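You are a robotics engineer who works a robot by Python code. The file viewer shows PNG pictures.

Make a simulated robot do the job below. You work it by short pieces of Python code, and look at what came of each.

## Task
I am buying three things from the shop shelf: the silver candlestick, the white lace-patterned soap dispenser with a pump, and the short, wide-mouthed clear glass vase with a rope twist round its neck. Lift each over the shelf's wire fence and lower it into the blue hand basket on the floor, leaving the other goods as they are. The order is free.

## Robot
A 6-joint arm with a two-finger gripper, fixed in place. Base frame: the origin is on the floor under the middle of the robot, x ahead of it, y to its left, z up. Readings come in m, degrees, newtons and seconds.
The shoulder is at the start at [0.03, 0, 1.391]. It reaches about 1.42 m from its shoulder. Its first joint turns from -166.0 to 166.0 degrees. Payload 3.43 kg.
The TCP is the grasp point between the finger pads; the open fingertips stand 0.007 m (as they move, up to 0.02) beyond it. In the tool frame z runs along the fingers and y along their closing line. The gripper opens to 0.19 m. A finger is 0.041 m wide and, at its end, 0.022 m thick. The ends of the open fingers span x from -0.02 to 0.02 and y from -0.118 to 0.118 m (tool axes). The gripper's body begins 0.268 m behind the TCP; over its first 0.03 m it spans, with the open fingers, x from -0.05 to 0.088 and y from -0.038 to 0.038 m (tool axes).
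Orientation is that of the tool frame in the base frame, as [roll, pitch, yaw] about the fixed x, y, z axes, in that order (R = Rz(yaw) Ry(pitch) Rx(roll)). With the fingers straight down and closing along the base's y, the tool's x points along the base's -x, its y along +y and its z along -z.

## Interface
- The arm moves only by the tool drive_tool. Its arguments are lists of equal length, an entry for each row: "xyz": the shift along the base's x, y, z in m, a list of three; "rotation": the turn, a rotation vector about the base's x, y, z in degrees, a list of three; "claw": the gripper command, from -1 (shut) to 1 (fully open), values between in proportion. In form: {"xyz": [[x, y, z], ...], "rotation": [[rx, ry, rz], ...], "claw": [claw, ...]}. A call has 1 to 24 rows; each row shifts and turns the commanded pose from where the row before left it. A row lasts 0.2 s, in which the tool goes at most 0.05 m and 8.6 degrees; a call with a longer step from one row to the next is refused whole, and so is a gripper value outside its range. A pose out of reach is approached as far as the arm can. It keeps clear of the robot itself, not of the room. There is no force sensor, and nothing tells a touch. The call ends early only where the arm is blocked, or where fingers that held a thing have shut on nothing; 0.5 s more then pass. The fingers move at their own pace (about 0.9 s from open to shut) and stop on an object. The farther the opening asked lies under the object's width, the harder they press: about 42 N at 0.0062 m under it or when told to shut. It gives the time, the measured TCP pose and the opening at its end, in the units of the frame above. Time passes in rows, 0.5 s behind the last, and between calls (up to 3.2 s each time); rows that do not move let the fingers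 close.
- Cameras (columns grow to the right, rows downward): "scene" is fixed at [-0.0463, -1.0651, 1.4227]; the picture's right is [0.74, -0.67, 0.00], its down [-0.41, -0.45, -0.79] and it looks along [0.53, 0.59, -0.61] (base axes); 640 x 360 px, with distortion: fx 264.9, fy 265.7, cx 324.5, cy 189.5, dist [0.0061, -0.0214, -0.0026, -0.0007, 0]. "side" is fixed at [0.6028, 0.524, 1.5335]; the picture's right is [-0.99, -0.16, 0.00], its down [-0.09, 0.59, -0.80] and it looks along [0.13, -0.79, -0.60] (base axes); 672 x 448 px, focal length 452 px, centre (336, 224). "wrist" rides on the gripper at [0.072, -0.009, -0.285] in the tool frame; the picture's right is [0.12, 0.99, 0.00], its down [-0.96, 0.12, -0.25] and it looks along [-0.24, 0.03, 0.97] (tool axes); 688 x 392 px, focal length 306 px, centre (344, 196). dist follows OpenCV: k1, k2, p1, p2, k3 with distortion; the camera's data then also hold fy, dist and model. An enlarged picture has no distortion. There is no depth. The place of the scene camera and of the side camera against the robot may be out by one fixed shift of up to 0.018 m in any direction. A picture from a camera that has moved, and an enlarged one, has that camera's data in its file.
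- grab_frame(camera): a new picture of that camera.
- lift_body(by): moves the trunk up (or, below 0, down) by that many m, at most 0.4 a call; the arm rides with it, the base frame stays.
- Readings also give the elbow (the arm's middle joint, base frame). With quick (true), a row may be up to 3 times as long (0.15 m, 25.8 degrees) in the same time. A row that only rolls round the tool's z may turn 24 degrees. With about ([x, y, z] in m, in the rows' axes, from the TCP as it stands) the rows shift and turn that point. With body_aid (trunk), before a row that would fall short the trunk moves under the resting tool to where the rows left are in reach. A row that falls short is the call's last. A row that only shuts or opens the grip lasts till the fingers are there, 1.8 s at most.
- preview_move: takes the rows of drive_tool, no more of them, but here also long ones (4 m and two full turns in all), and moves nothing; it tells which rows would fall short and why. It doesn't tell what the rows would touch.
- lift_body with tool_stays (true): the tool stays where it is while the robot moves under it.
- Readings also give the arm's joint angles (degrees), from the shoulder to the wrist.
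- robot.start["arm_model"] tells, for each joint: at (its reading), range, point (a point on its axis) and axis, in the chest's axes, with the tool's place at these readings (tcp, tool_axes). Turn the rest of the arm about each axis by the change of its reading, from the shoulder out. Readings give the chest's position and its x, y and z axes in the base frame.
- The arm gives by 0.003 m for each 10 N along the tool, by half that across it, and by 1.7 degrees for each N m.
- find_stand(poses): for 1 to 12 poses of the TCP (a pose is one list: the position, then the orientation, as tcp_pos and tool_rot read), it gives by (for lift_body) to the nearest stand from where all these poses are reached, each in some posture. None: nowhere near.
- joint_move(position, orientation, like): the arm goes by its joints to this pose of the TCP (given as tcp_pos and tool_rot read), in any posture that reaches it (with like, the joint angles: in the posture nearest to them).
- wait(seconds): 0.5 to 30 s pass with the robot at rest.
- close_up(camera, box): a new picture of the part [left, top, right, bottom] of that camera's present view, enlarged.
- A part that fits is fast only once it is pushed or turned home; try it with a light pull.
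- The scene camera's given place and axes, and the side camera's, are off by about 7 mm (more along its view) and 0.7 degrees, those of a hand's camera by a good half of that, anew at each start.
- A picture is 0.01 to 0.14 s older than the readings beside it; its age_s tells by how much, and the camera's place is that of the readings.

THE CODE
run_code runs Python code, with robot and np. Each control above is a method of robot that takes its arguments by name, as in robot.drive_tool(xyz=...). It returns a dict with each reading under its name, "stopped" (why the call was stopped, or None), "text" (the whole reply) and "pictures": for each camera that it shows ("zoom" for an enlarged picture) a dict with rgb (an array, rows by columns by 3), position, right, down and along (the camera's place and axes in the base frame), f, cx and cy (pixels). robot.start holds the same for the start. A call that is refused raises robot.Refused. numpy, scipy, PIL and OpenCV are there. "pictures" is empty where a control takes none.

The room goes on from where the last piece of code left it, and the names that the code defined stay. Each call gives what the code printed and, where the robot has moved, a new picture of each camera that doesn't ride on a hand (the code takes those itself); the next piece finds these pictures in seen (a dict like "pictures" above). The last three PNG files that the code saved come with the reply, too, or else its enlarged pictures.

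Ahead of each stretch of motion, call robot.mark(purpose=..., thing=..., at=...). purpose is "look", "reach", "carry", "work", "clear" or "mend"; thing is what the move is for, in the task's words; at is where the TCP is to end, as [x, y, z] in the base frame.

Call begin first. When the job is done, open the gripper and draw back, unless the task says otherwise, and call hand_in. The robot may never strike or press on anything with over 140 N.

Request:
begin()

```text
The code runs in /workdir/runs/start0.
time: 0.0
tcp_pos: [0.5371, -0.197, 1.175]
tool_rot: [179.9, -0.1, -180.0]
opening: 0.19
joint angles: [21.3, 21.3, 0.0, 121.6, 0.0, 37.1, -21.4]
elbow: [0.2634, -0.0882, 1.9077]
trunk travel left (down, up): [-0.368, 0.072]
chest position: [0.0007, 0.0001, 1.3893]
chest axes: [[1.0, 0.0002, -0.0007], [-0.0002, 1.0, 0.0], [0.0007, 0.0, 1.0]]
at 0 s; pictures: scene, side
```

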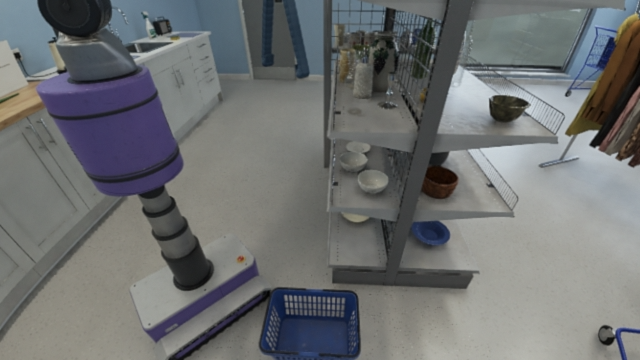

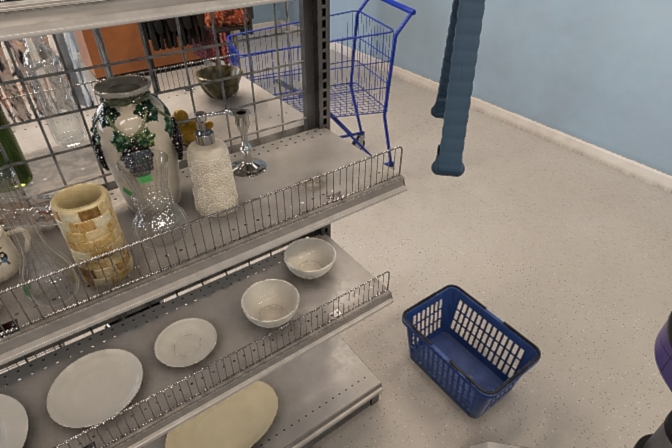

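```python
from PIL import Image
print({k:v for k,v in robot.start.items() if k not in('pictures',)})
def save(p,n): Image.fromarray(np.asarray(p['rgb']).astype(np.uint8)).save(n)
r=robot.close_up(camera='side',box=[0,40,340,320]); z1=r['pictures']['zoom']; save(z1,'a.png'); print(r['text']); print({k:v for k,v in z1.items() if k!='rgb'}, z1['rgb'].shape)
r=robot.close_up(camera='scene',box=[300,0,480,160]); z2=r['pictures']['zoom']; save(z2,'b.png')
r=robot.grab_frame(camera='wrist'); w=r['pictures']['wrist']; save(w,'c.png'); print({k:v for k,v in w.items() if k!='rgb'})
```

```text
{'stopped': None, 'text': 'time: 0.0\ntcp_pos: [0.5371, -0.197, 1.175]\ntool_rot: [179.9, -0.1, -180.0]\nopening: 0.19\njoint angles: [21.3, 21.3, 0.0, 121.6, 0.0, 37.1, -21.4]\nelbow: [0.2634, -0.0882, 1.9077]\ntrunk travel left (down, up): [-0.368, 0.072]\nchest position: [0.0007, 0.0001, 1.3893]\nchest axes: [[1.0, 0.0002, -0.0007], [-0.0002, 1.0, 0.0], [0.0007, 0.0, 1.0]]', 'time': 0.0, 'tcp_pos': [0.5371, -0.197, 1.175], 'tool_rot': [179.9, -0.1, -180.0], 'opening': 0.19, 'joint angles': [21.3, 21.3, 0.0, 121.6, 0.0, 37.1, -21.4], 'elbow': [0.2634, -0.0882, 1.9077], 'trunk travel left (down, up)': [-0.368, 0.072], 'chest position': [0.0007, 0.0001, 1.3893], 'chest axes': [[1.0, 0.0002, -0.0007], [-0.0002, 1.0, 0.0], [0.0007, 0.0, 1.0]], 'arm_model': {'at': [21.34, 21.25, 0.0, 121.64, 0.0, 37.12, -21.35], 'range': [[-164.0, 164.0], [-84.0, 118.0], [0.0, 0.0], [2.0, 147.0], [-164.0, 164.0], [-115.0, 115.0], [-172.0, 172.0]], 'point': [[0.0292, 0.0, -0.1765], [0.0291, 0.0, 0.0015], [0.0867, -0.0225, 0.1609], [0.2602, -0.0904, 0.5166], [0.3711, -0.1337, 0.4341], [0.5355, -0.1979, 0.201], [0.5356, -0.1979, 0.131]], 'axis': [[0.0007, 0.0, -1.0], [0.3639, 0.9315, 0.0002], [0.0, 0.0, 0.0], [0.3639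, 0.9315, 0.0002], [0.5626, -0.2196, -0.7971], [0.3638, 0.9315, 0.0002], [0.0006, 0.0, -1.0]], 'slides': [False, False, False, False, False, False, False], 'tcp': [0.5358, -0.1979, -0.214], 'tool_axes': [[-1.0, -0.0003, -0.0006], [-0.0003, 1.0, 0.0], [0.0006, 0.0, -1.0]]}}
1.60 times; it has an f, cx and cy of its own
{'position': array([0.6028, 0.524 , 1.5335]), 'right': array([-0.9876, -0.157 ,  0.    ]), 'down': array([-0.0942,  0.5924, -0.8001]), 'along': array([ 0.1257, -0.7902, -0.5999]), 'f': 723.4, 'cx': 537.6, 'cy': 294.4, 'age_s': 0.102} (448, 672, 3)
{'position': array([ 0.4641, -0.2075,  1.4586]), 'right': array([-0.1203,  0.9927, -0.0017]), 'down': array([0.9625, 0.117 , 0.2447]), 'along': array([ 0.2431,  0.0278, -0.9696]), 'f': 306.5, 'cx': 344.0, 'cy': 196.0, 'age_s': 0.117}
at 0 s; pictures: a.png, b.png, c.png
```

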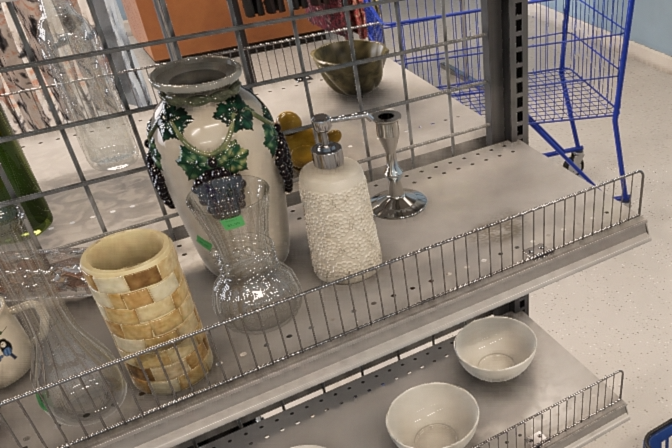

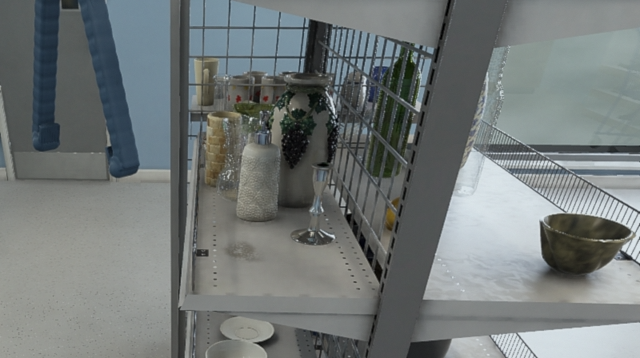

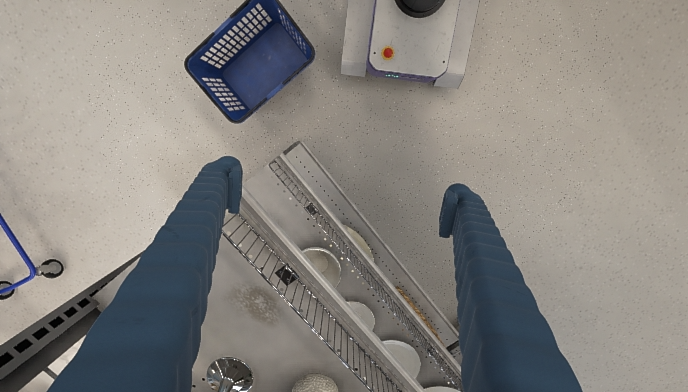

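```python
def cu(cam,box,n):
    p=robot.close_up(camera=cam,box=box)['pictures']['zoom']; save(p,n); print(n,{k:v for k,v in p.items() if k in('f','cx','cy')},p['rgb'].shape); return p
za=cu('side',[260,130,395,220],'a.png')
zb=cu('scene',[320,70,427,130],'b.png')
zc=cu('wrist',[170,250,420,392],'c.png')
```

```text
a.png {'f': 2250.5, 'cx': 378.3, 'cy': 467.9} (448, 672, 3)
b.png {'f': 1585.4, 'cx': 26.9, 'cy': 711.3} (358, 640, 3)
c.png {'f': 843.4, 'cx': 478.8, 'cy': -147.4} (392, 688, 3)
at 0 s; pictures: a.png, b.png, c.png
```

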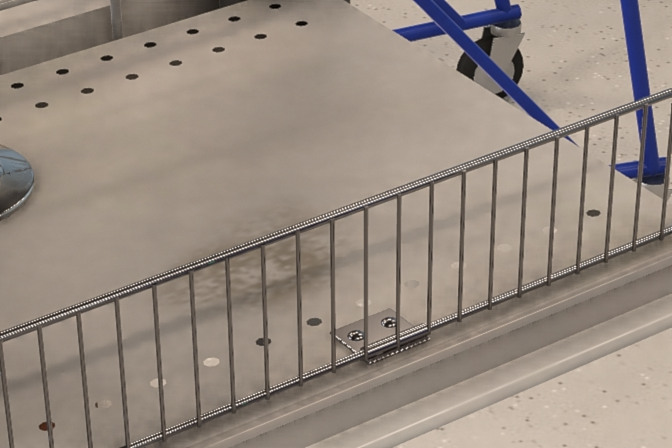

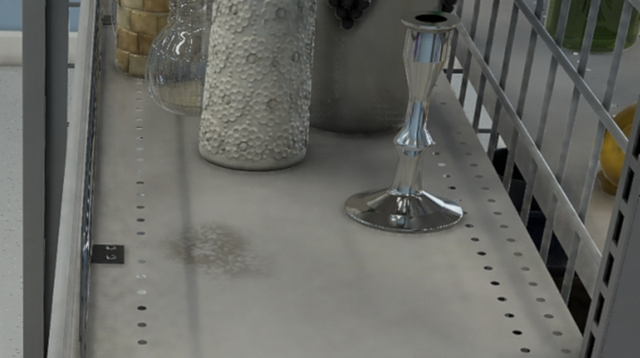

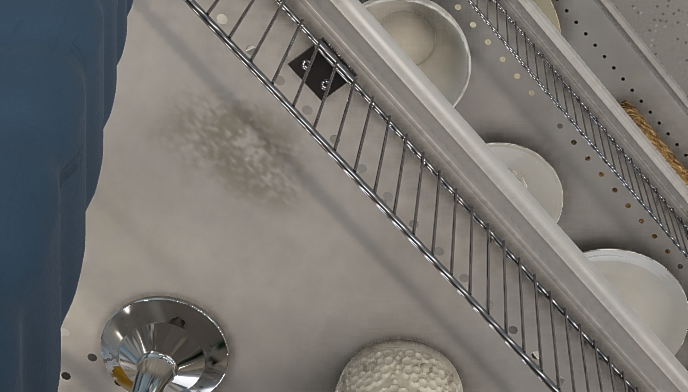

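```python
za=cu('side',[80,120,260,260],'a.png')
zb=cu('scene',[330,20,420,110],'b.png')
zc=cu('side',[0,130,180,330],'c.png')
```

```text
a.png {'f': 1446.8, 'cx': 867.2, 'cy': 332.8} (448, 672, 3)
b.png {'f': 1058.6, 'cx': 117.9, 'cy': 673.8} (358, 640, 3)
c.png {'f': 1012.7, 'cx': 752.6, 'cy': 210.6} (448, 672, 3)
at 0 s; pictures: a.png, b.png, c.png
```

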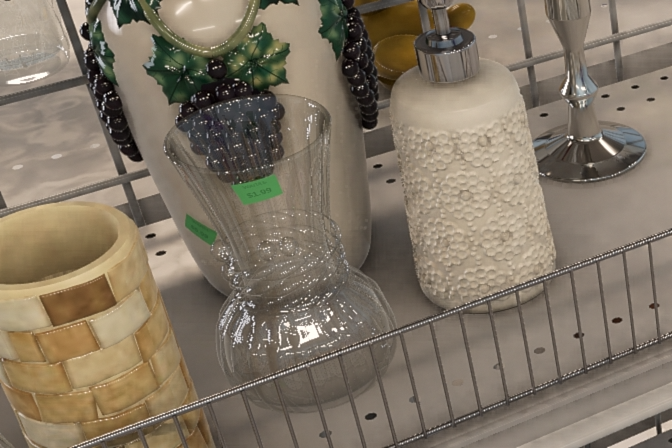

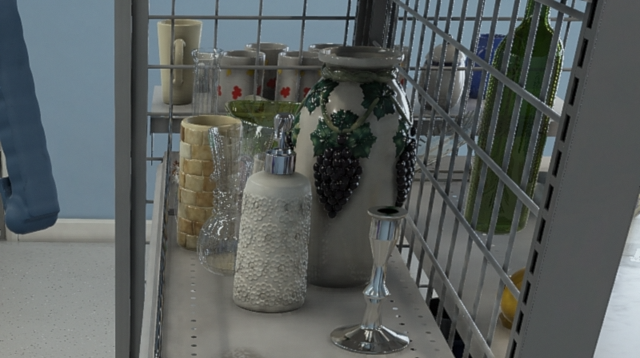

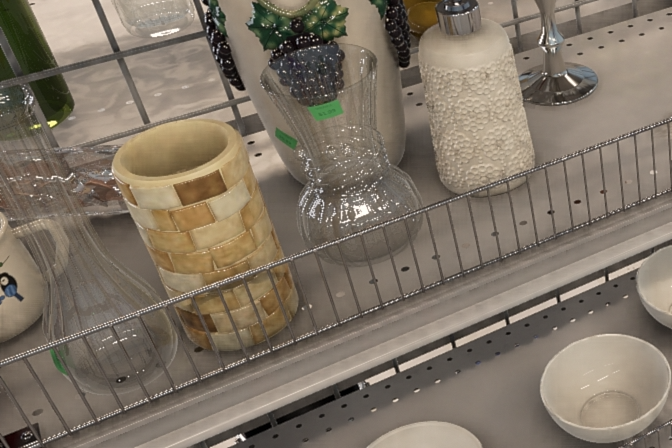

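```python
P0={c:robot.grab_frame(camera=c)['pictures'][c] for c in ('scene','side','wrist')}
for c in P0: print(c,{k:v for k,v in P0[c].items() if k!='rgb'})
def up(p,n,s=2): 
    im=Image.fromarray(np.asarray(p['rgb']).astype(np.uint8)); im.resize((im.width*s,im.height*s),Image.LANCZOS).save(n)
up(P0['scene'],'a.png');up(P0['side'],'b.png');up(P0['wrist'],'c.png')
```

```text
scene {'position': array([-0.0463, -1.0651,  1.4227]), 'right': array([ 0.7414, -0.6711,  0.    ]), 'down': array([-0.4099, -0.4528, -0.7918]), 'along': array([ 0.5314,  0.587 , -0.6107]), 'f': 264.9, 'cx': 324.5, 'cy': 189.5, 'fy': 265.7, 'dist': array([ 0.0061, -0.0214, -0.0026, -0.0007,  0.    ]), 'model': 'radial', 'age_s': 0.111}
side {'position': array([0.6028, 0.524 , 1.5335]), 'right': array([-0.9876, -0.157 ,  0.    ]), 'down': array([-0.0942,  0.5924, -0.8001]), 'along': array([ 0.1257, -0.7902, -0.5999]), 'f': 452.1, 'cx': 336.0, 'cy': 224.0, 'age_s': 0.102}
wrist {'position': array([ 0.4641, -0.2075,  1.4586]), 'right': array([-0.1203,  0.9927, -0.0017]), 'down': array([0.9625, 0.117 , 0.2447]), 'along': array([ 0.2431,  0.0278, -0.9696]), 'f': 306.5, 'cx': 344.0, 'cy': 196.0, 'age_s': 0.117}
at 0 s; pictures: a.png, b.png, c.png
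```

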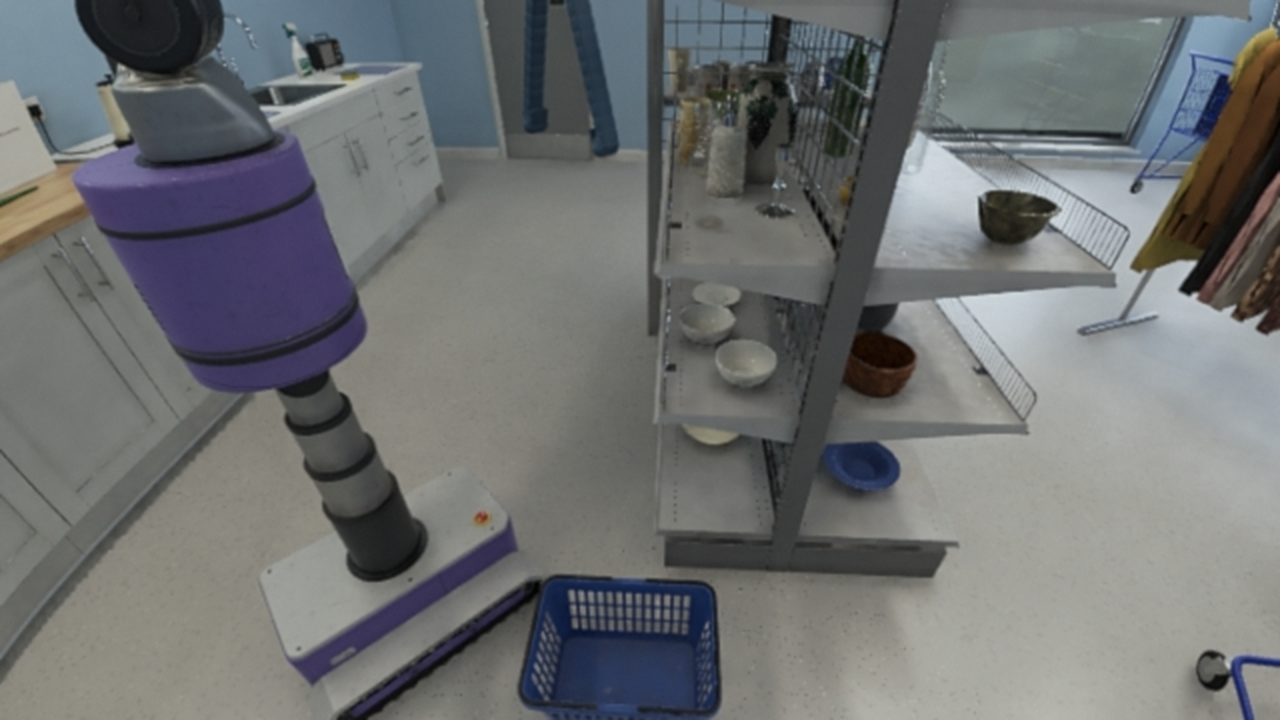

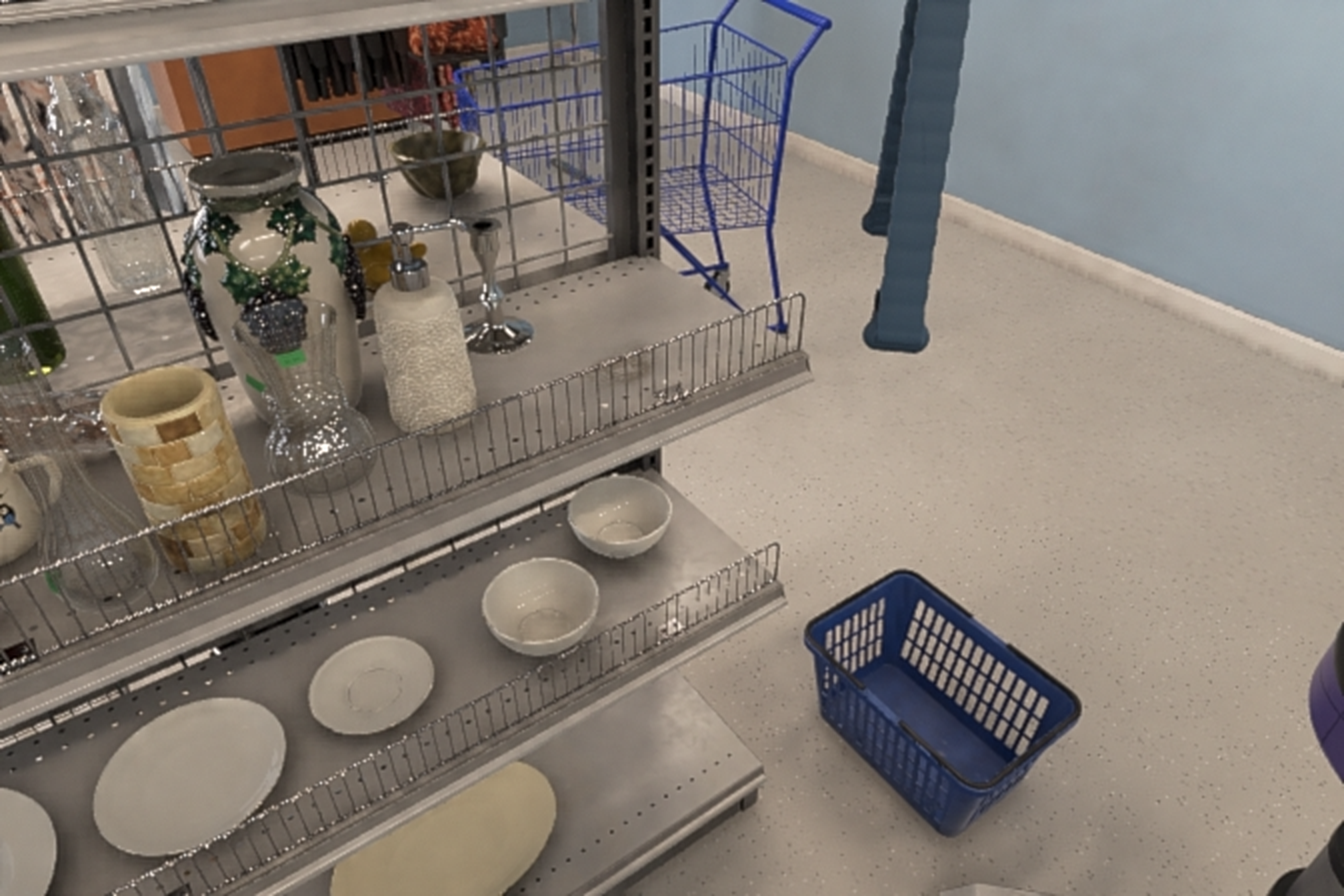

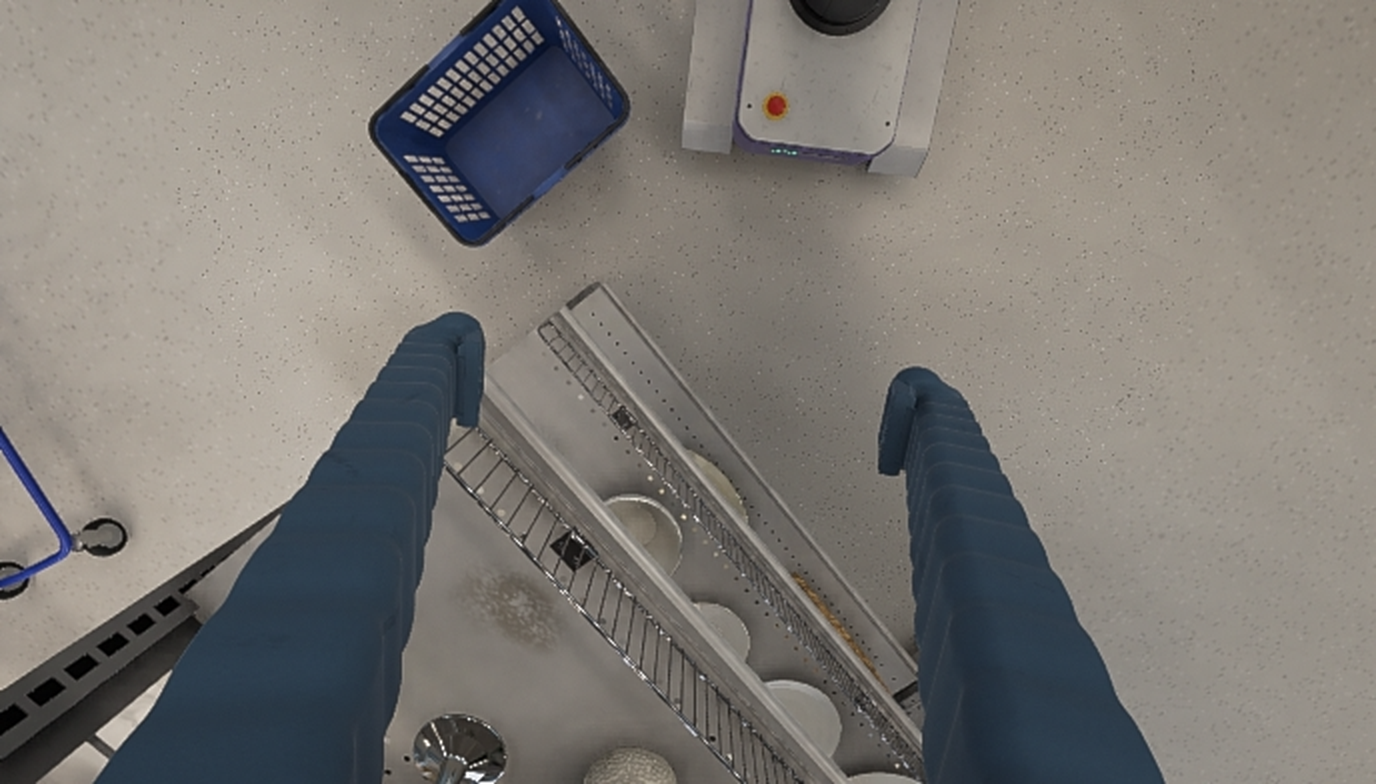

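```python
import cv2
from scipy.spatial.transform import Rotation as Rot
from scipy.optimize import least_squares
np.set_printoptions(precision=4,suppress=True)
Z={}
def cu2(key,cam,box,n,s=2):
    p=robot.close_up(camera=cam,box=box)['pictures']['zoom']; p=dict(p); p['cam']=cam; Z[key]=p; up(p,n,s); print(key,{k:v for k,v in p.items() if k in('f','cx','cy')}); return p
cu2('s1','side',[150,80,420,260],'a.png')
cu2('c1','scene',[300,45,470,145],'b.png')
cu2('w1','wrist',[170,180,450,392],'c.png')
```

```text
s1 {'f': 1125.3, 'cx': 462.9, 'cy': 358.4}
c1 {'f': 951.8, 'cx': 101.8, 'cy': 517.0}
w1 {'f': 566.7, 'cx': 406.9, 'cy': 29.6}
at 0 s; pictures: a.png, b.png, c.png
```

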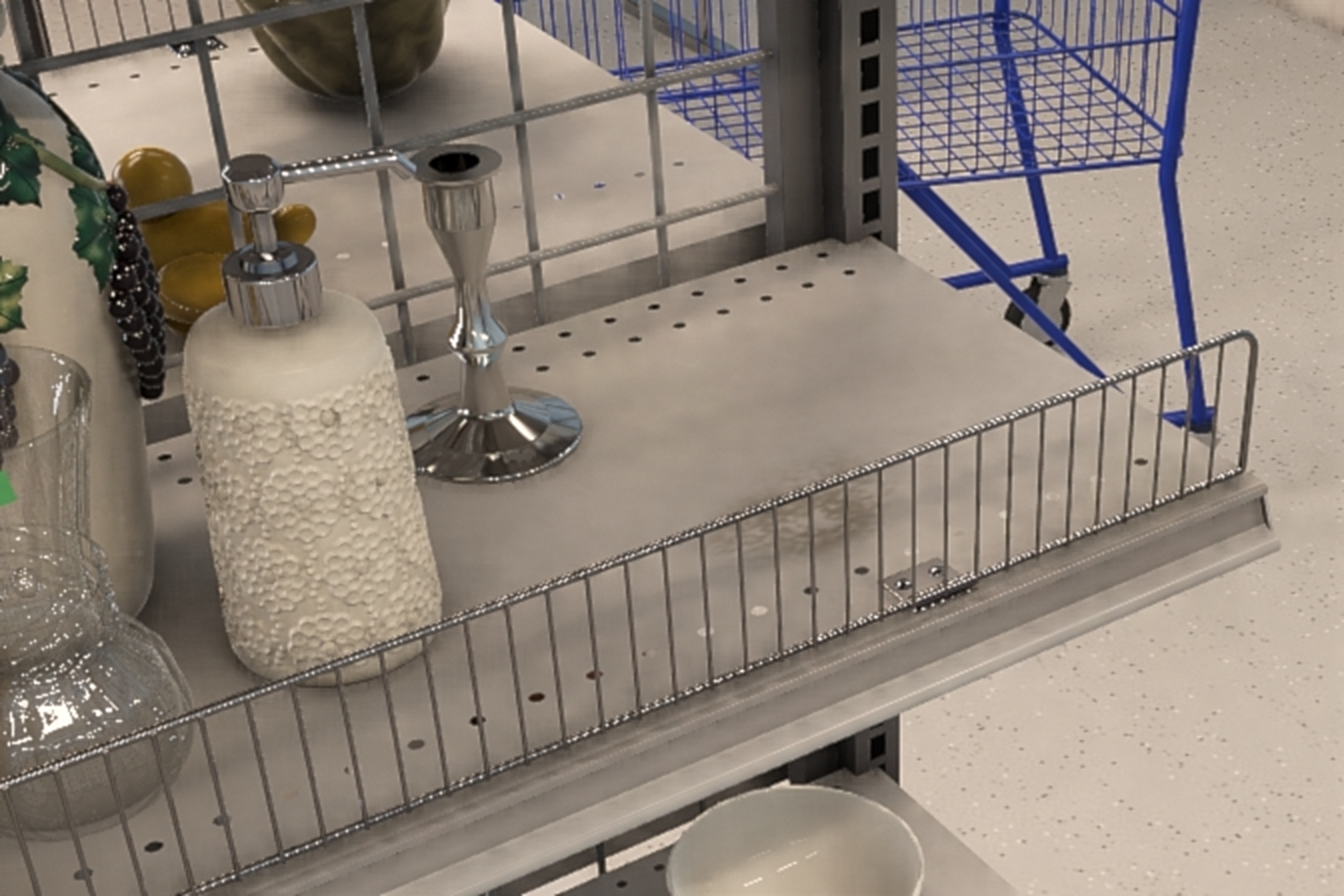

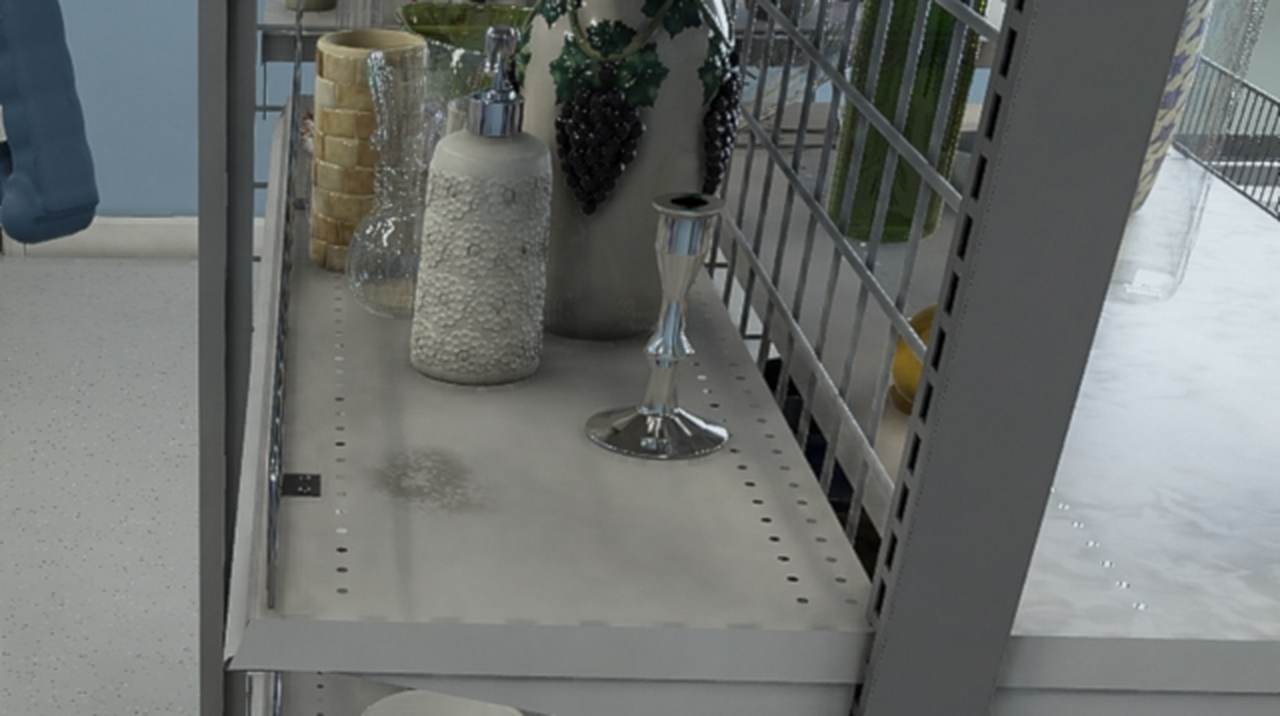

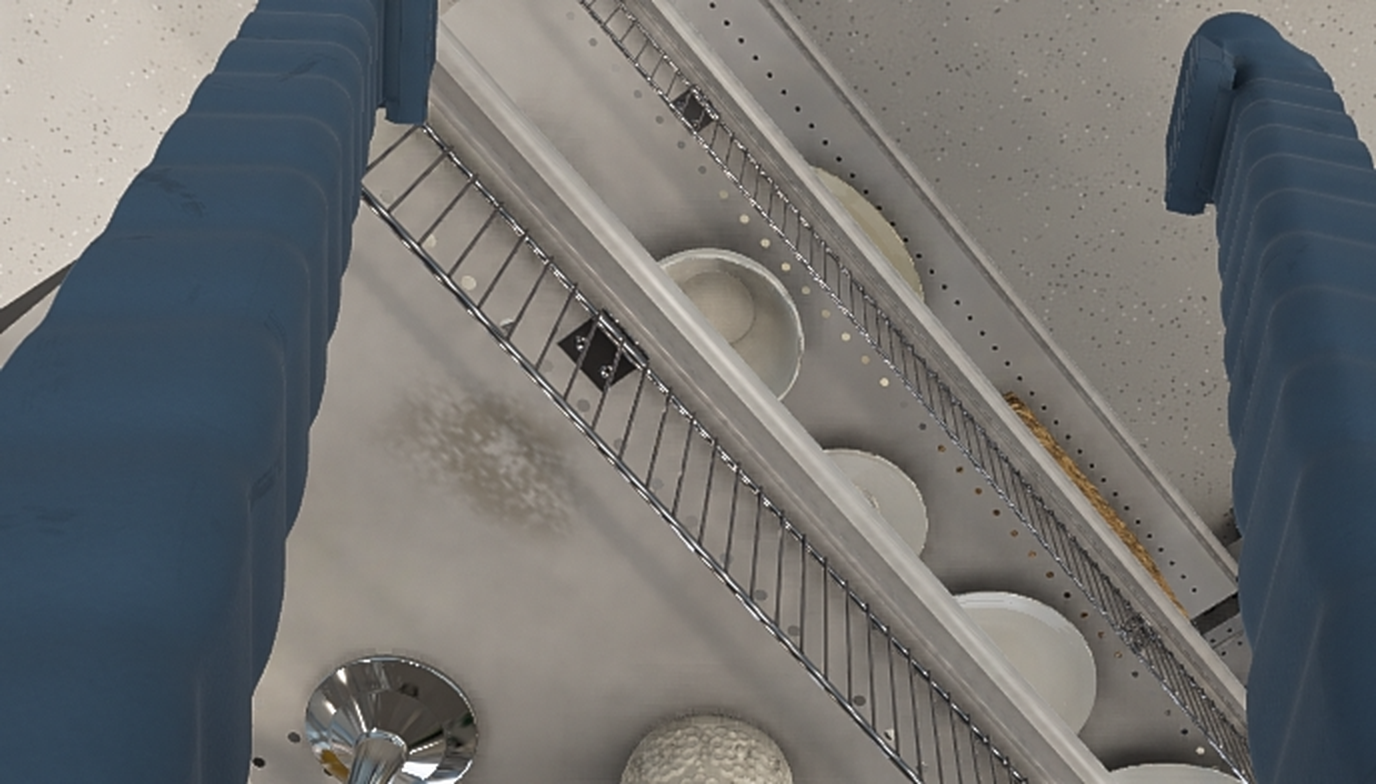

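```python
cu2('s2','side',[340,250,560,430],'a.png')
cu2('c2','scene',[220,240,400,360],'b.png')
cu2('w2','wrist',[170,0,480,180],'c.png')
```

```text
s2 {'f': 1125.3, 'cx': 52.3, 'cy': -64.7}
c2 {'f': 784.5, 'cx': 362.8, 'cy': -149.4}
w2 {'f': 667.4, 'cx': 385.4, 'cy': 426.8}
at 0 s; pictures: a.png, b.png, c.png
```

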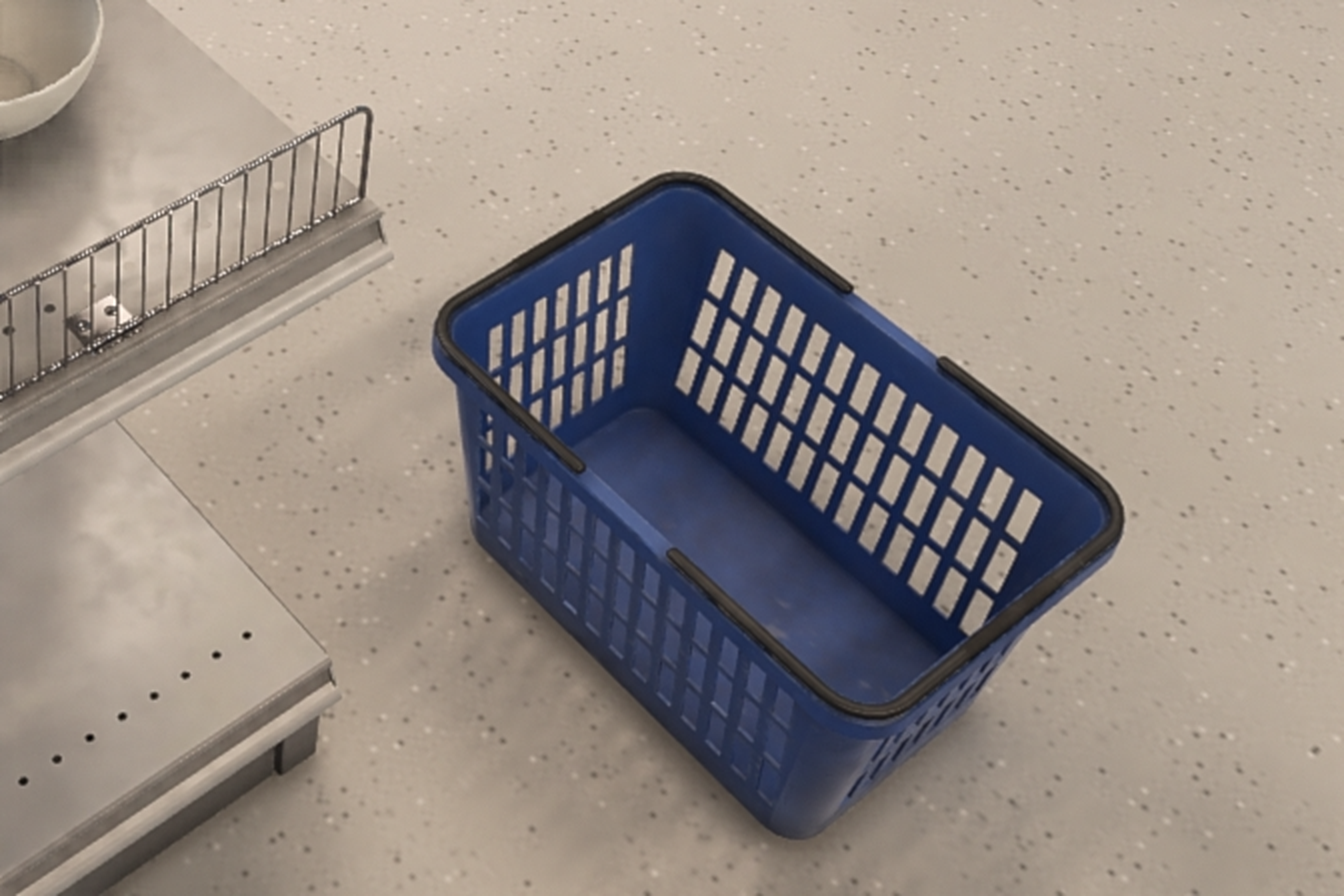

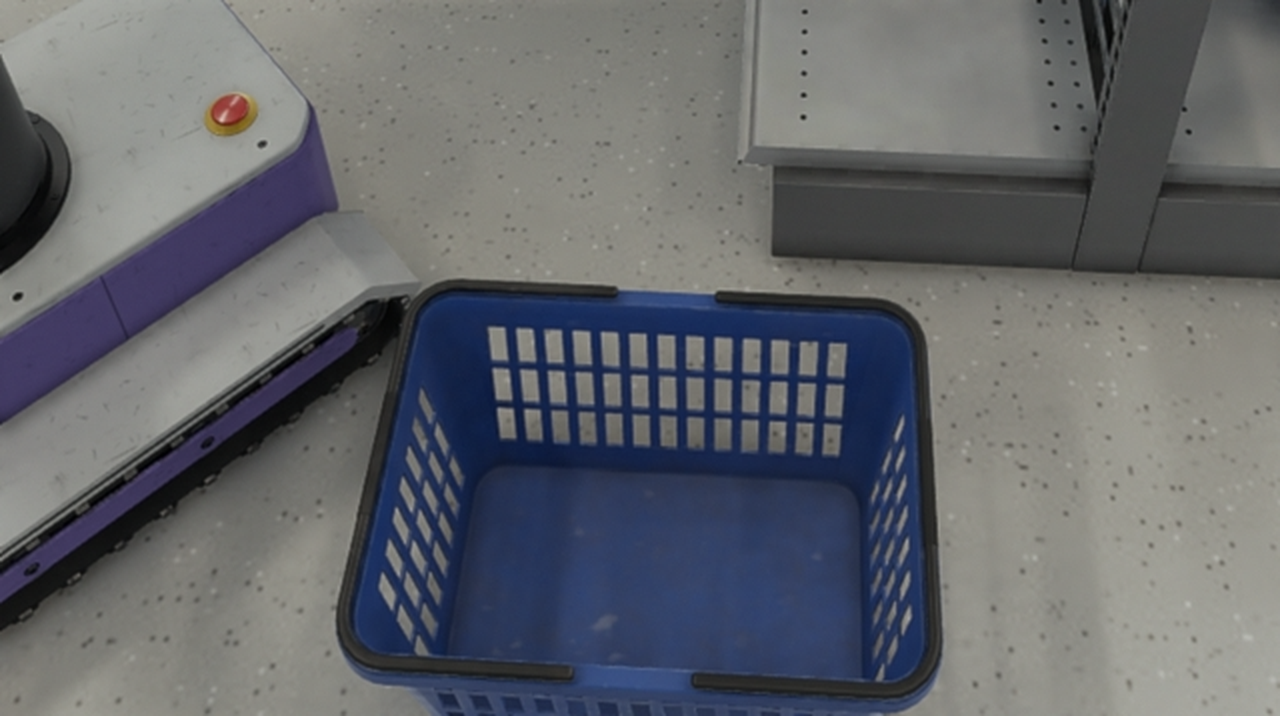

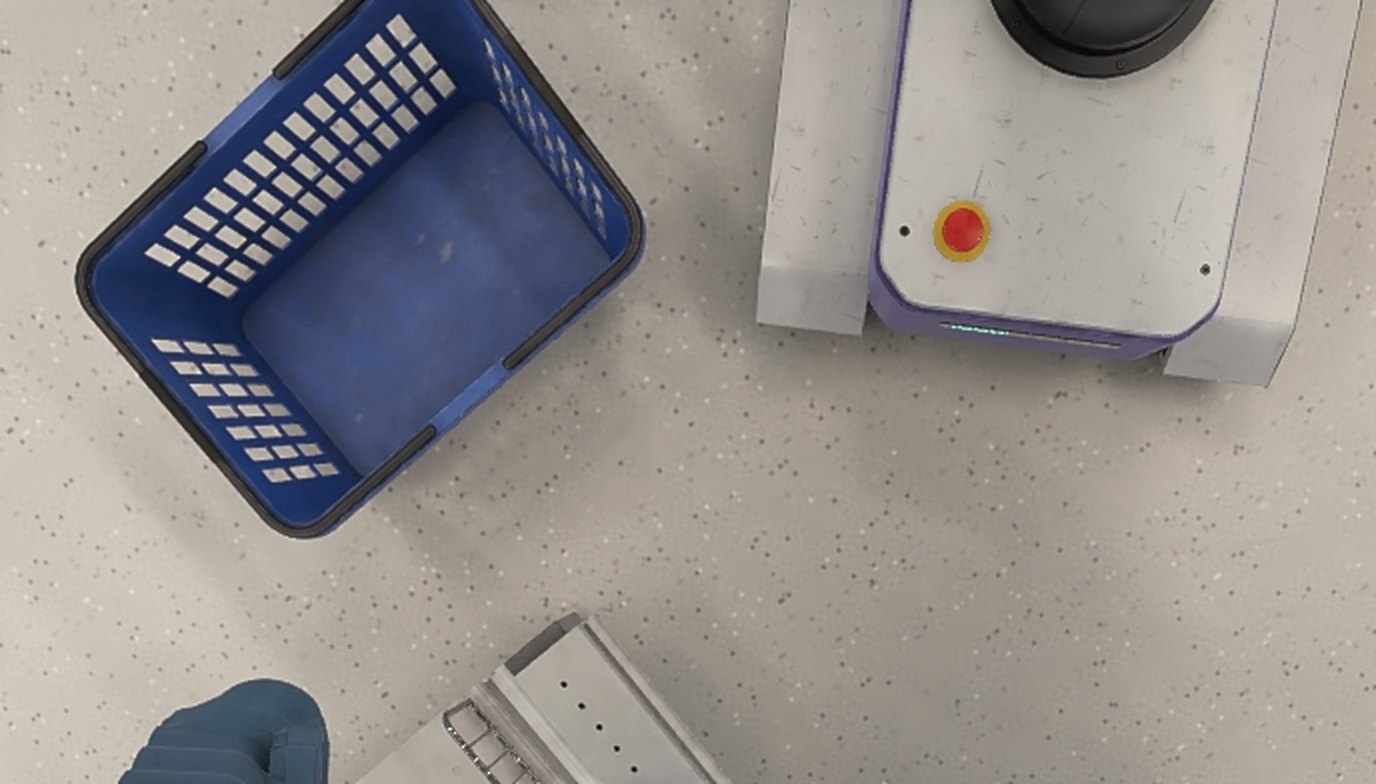

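```python
cu2('s3','side',[380,70,520,200],'a.png')
cu2('c3','scene',[240,0,400,100],'b.png')
cu2('s4','side',[0,0,340,200],'c.png')
```

```text
s3 {'f': 1558.1, 'cx': -56.9, 'cy': 530.7}
c3 {'f': 951.8, 'cx': 335.7, 'cy': 677.4}
s4 {'f': 893.6, 'cx': 664.1, 'cy': 442.7}
at 0 s; pictures: a.png, b.png, c.png
```

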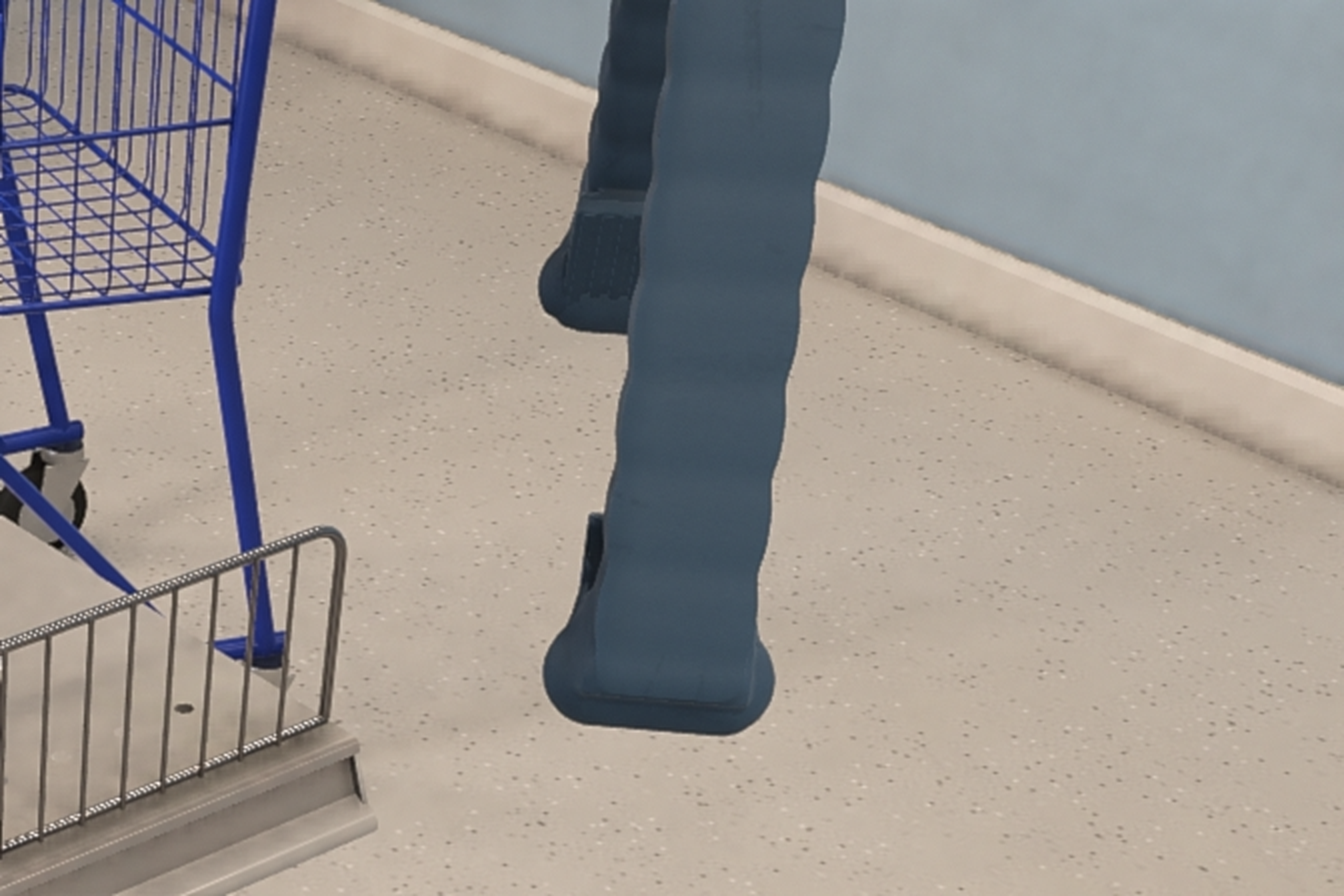

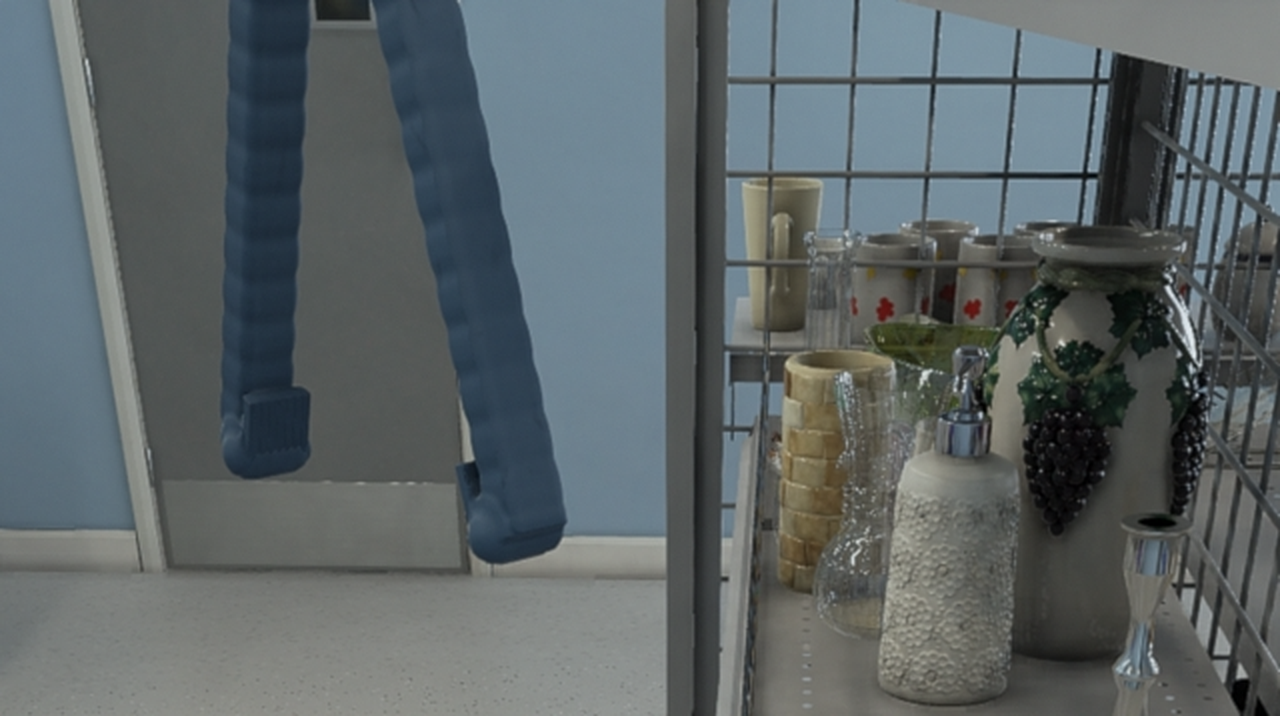

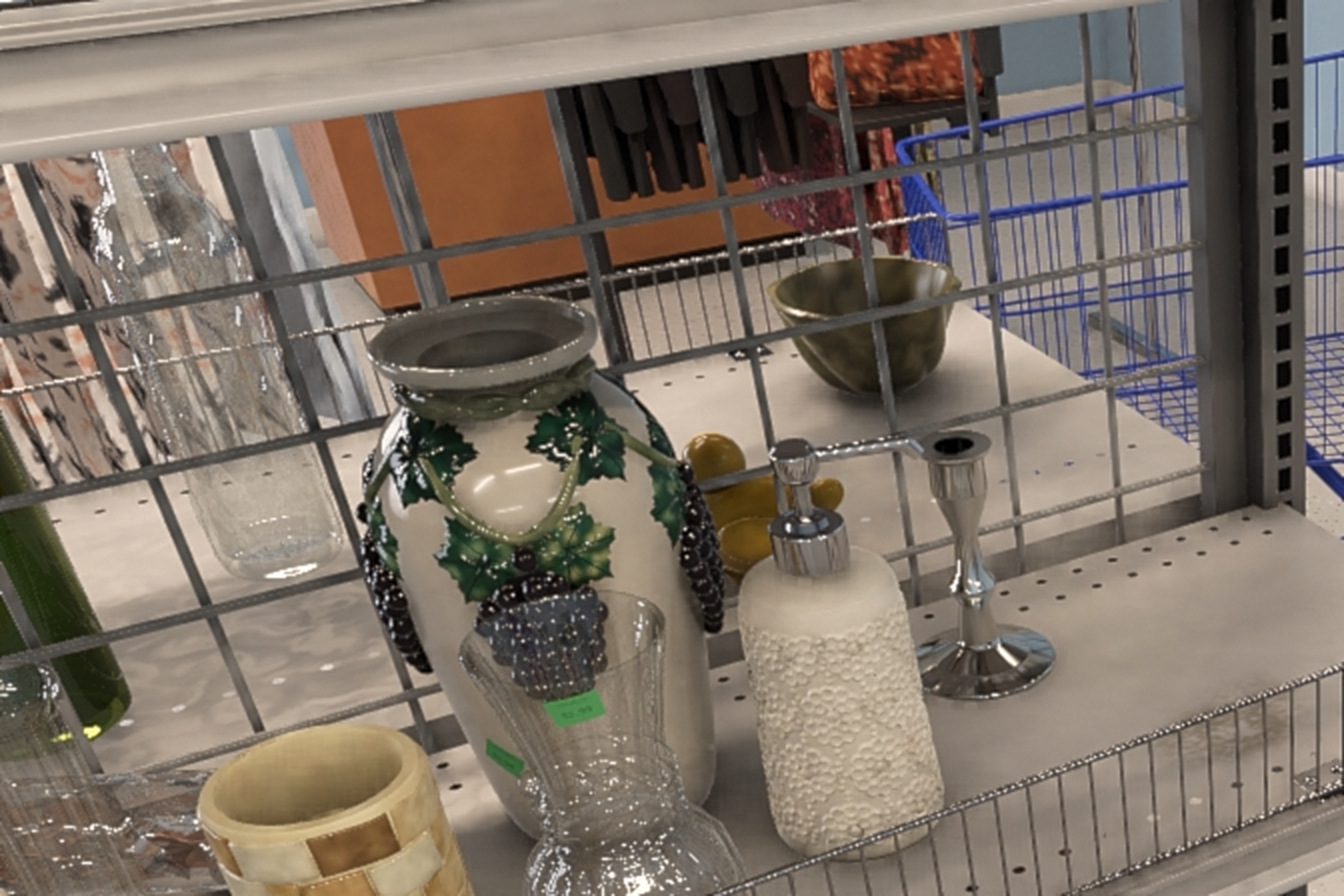

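```python
obs={
'screwA':[('s1',936,571),('w1',581,343),('c1',305,490)],
'screwB':[('s1',903,584),('w1',606,373),('c1',305,480)],
'ctop':[('s1',457,162),('c1',688,203)],
'cbase':[('s1',492,433),('c1',658,432),('w1',391,727)],
'pump':[('s1',251,167),('c1',501,32)],
'h1':[('s2',672,553),('c2',617,291),('w2',507,364)],
'h2':[('s2',582,468),('c2',716,296),('w2',434,430)],
'h3':[('s2',942,362),('c2',573,673),('w2',279,73)],
'h4':[('s2',849,290),('c2',692,681),('w2',203,146)],
'b1':[('s2',247,635),('c2',803,117),('w2',564,684)],
'b2':[('s2',216,655),('c2',804,95),('w2',582,706)],
'b5':[('s2',122,716),('c2',804,32),('w2',634,769)],
'estop':[('c2',230,108),('w2',963,229)],
'rscrew':[('c2',262,144),('w2',904,231)],
'hole1':[('s1',1141,462),('c1',342,591)],
'holeB1':[('s1',849,272),('c1',802,600)],
'holeB2':[('s1',808,285),('c1',793,579)],
'bigtop':[('s4',483,335),('c3',1110,238)],
'tantop':[('s4',311,780),('c3',839,361)],
'fL':[('s3',659,680),('c3',267,450)],
'fR':[('s3',630,292),('c3',517,530)],
}
known={'fL':np.array([0.5371,-0.197+0.107,1.179]),'fR':np.array([0.5371,-0.197-0.107,1.179])}
corr={c:np.zeros(6) for c in('scene','side','wrist')}
def camRT(p,cr=None):
    cr=corr if cr is None else cr
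    R=np.array([p['right'],p['down'],p['along']]).T
    U,_,Vt=np.linalg.svd(R);R=U@Vt
    c=cr[p['cam']]
    return R@Rot.from_rotvec(c[3:]).as_matrix(), np.array(p['position'])+R@c[:3]
def proj(p,X,cr=None,s=2):
    R,t=camRT(p,cr); Y=(np.asarray(X)-t)@R
    x=Y[...,0]/Y[...,2];y=Y[...,1]/Y[...,2]
    if 'dist' in p:
        k1,k2,p1,p2,k3=p['dist'];r2=x*x+y*y;d=1+k1*r2+k2*r2*r2
        x,y=x*d+2*p1*x*y+p2*(r2+2*x*x),y*d+p1*(r2+2*y*y)+2*p2*x*y
    return s*np.stack([p['f']*x+p['cx'],p.get('fy',p['f'])*y+p['cy']],-1)
def ray(p,u,v,cr=None,s=2):
    R,t=camRT(p,cr); d=R@np.array([(u/s-p['cx'])/p['f'],(v/s-p['cy'])/p['f'],1]); return t,d/np.linalg.norm(d)
def tri(o):
    A=np.zeros((3,3));b=np.zeros(3)
    for k,u,v in o:
        t,d=ray(Z[k],u,v);M=np.eye(3)-np.outer(d,d);A+=M;b+=M@t
    return np.linalg.solve(A,b)
def onz(k,u,v,z):
    t,d=ray(Z[k],u,v);return t+d*(z-t[2])/d[2]
def BA():
    names=list(obs)
    x0=np.concatenate([np.zeros(21)]+[tri(obs[n]) for n in names])
    def res(x):
        cr={'scene':x[0:6],'side':x[6:12],'wrist':x[12:18]};sh=x[18:21]
        r=[sh/0.01]
        for c in('scene','side'):
            R=np.array([P0[c]['right'],P0[c]['down'],P0[c]['along']])
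            r+= [(cr[c][:3]-R@sh)/np.array([.004,.004,.008]),cr[c][3:]/np.radians(.45)]
        r+=[cr['wrist'][:3]/.003,cr['wrist'][3:]/np.radians(.25)]
        X={}
        for i,n in enumerate(names):
            X[n]=x[21+3*i:24+3*i]
            for k,u,v in obs[n]: r.append((proj(Z[k],X[n],cr)-[u,v])/(4 if n in known else 2))
            if n in known: r.append((X[n]-known[n])/.002)
        r.append(np.array([X['hole1'][2]-X['holeB1'][2],X['b1'][2]-X['b5'][2],X['h1'][2]-X['h3'][2],X['h2'][2]-X['h4'][2]])/.002)
        return np.concatenate(r)
    s=least_squares(res,x0,x_scale=0.01);x=s.x
    corr.update({'scene':x[0:6],'side':x[6:12],'wrist':x[12:18]})
    print(s.cost,{c:(corr[c][:3],np.degrees(corr[c][3:])) for c in corr},x[18:21])
    X={n:x[21+3*i:24+3*i] for i,n in enumerate(names)}
    for n in names: print(n,X[n],[np.round(proj(Z[k],X[n])-[u,v],1).tolist() for k,u,v in obs[n]])
    return X
X=BA()
```

```text
10.348470679776002 {'scene': (array([-0.0005, -0.0065,  0.0057]), array([-0.3206, -0.2791,  0.1649])), 'side': (array([-0.0091,  0.0039, -0.0039]), array([-0.6319,  0.0157, -0.4173])), 'wrist': (array([0.0012, 0.0005, 0.0006]), array([-0.298 , -0.1577, -0.042 ]))} [0.0065 0.0068 0.0002]
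screwA [ 0.7358 -0.2844  0.981 ] [[0.9, -0.1], [0.7, 0.7], [0.8, 0.4]]
screwB [ 0.7488 -0.2718  0.9809] [[-0.2, 0.1], [0.7, -1.4], [1.6, -1.1]]
ctop [ 0.9659 -0.3665  1.1185] [[0.2, 0.4], [0.3, -0.4]]
cbase [ 0.9663 -0.3672  0.9801] [[-0.5, -0.3], [-1.4, 1.0], [-0.7, 0.4]]
pump [ 0.9805 -0.2012  1.1865] [[0.4, 1.0], [0.8, -1.5]]
h1 [ 0.3728 -0.4531  0.2346] [[-0.4, -0.5], [-1.7, 0.9], [-0.1, 1.3]]
h2 [ 0.433  -0.5129  0.2352] [[-0.3, 1.0], [1.1, -0.2], [-0.2, -1.1]]
h3 [ 0.1695 -0.6566  0.2343] [[-0.7, -0.8], [-2.3, 0.3], [-0.8, 1.4]]
h4 [ 0.2296 -0.7168  0.2345] [[0.9, 0.1], [2.1, -0.9], [0.8, -1.5]]
b1 [ 0.653  -0.3922  0.1595] [[0.2, 0.1], [0.3, -0.0], [0.0, 0.1]]
b2 [ 0.6724 -0.3733  0.1591] [[0.1, 0.2], [-0.0, -0.1], [-0.3, 0.1]]
b5 [ 0.7287 -0.3165  0.1595] [[0.6, 0.3], [0.7, -0.4], [-0.0, 0.3]]
estop [ 0.2217 -0.0802  0.2507] [[-0.5, -0.0], [-0.3, 0.4]]
rscrew [ 0.2267 -0.1278  0.2405] [[0.2, 0.0], [0.1, -0.2]]
hole1 [ 0.6553 -0.3946  0.9794] [[0.0, 0.2], [0.2, 0.1]]
holeB1 [ 0.8294 -0.5681  0.9788] [[0.1, -0.2], [-0.0, -0.2]]
holeB2 [ 0.8484 -0.5495  0.9785] [[-0.1, -0.1], [-0.1, 0.1]]
bigtop [ 1.1179 -0.1954  1.2342] [[-0.2, -0.7], [-0.4, 0.9]]
tantop [1.0964 0.0207 1.1364] [[-0.2, -0.4], [-0.5, 0.7]]
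fL [ 0.5365 -0.0904  1.1794] [[-1.0, 0.2], [-1.3, 0.3]]
fR [ 0.5373 -0.3045  1.1788] [[-1.0, -0.8], [-2.6, 0.7]]
at 0 s; pictures: none, as the robot has not moved
```

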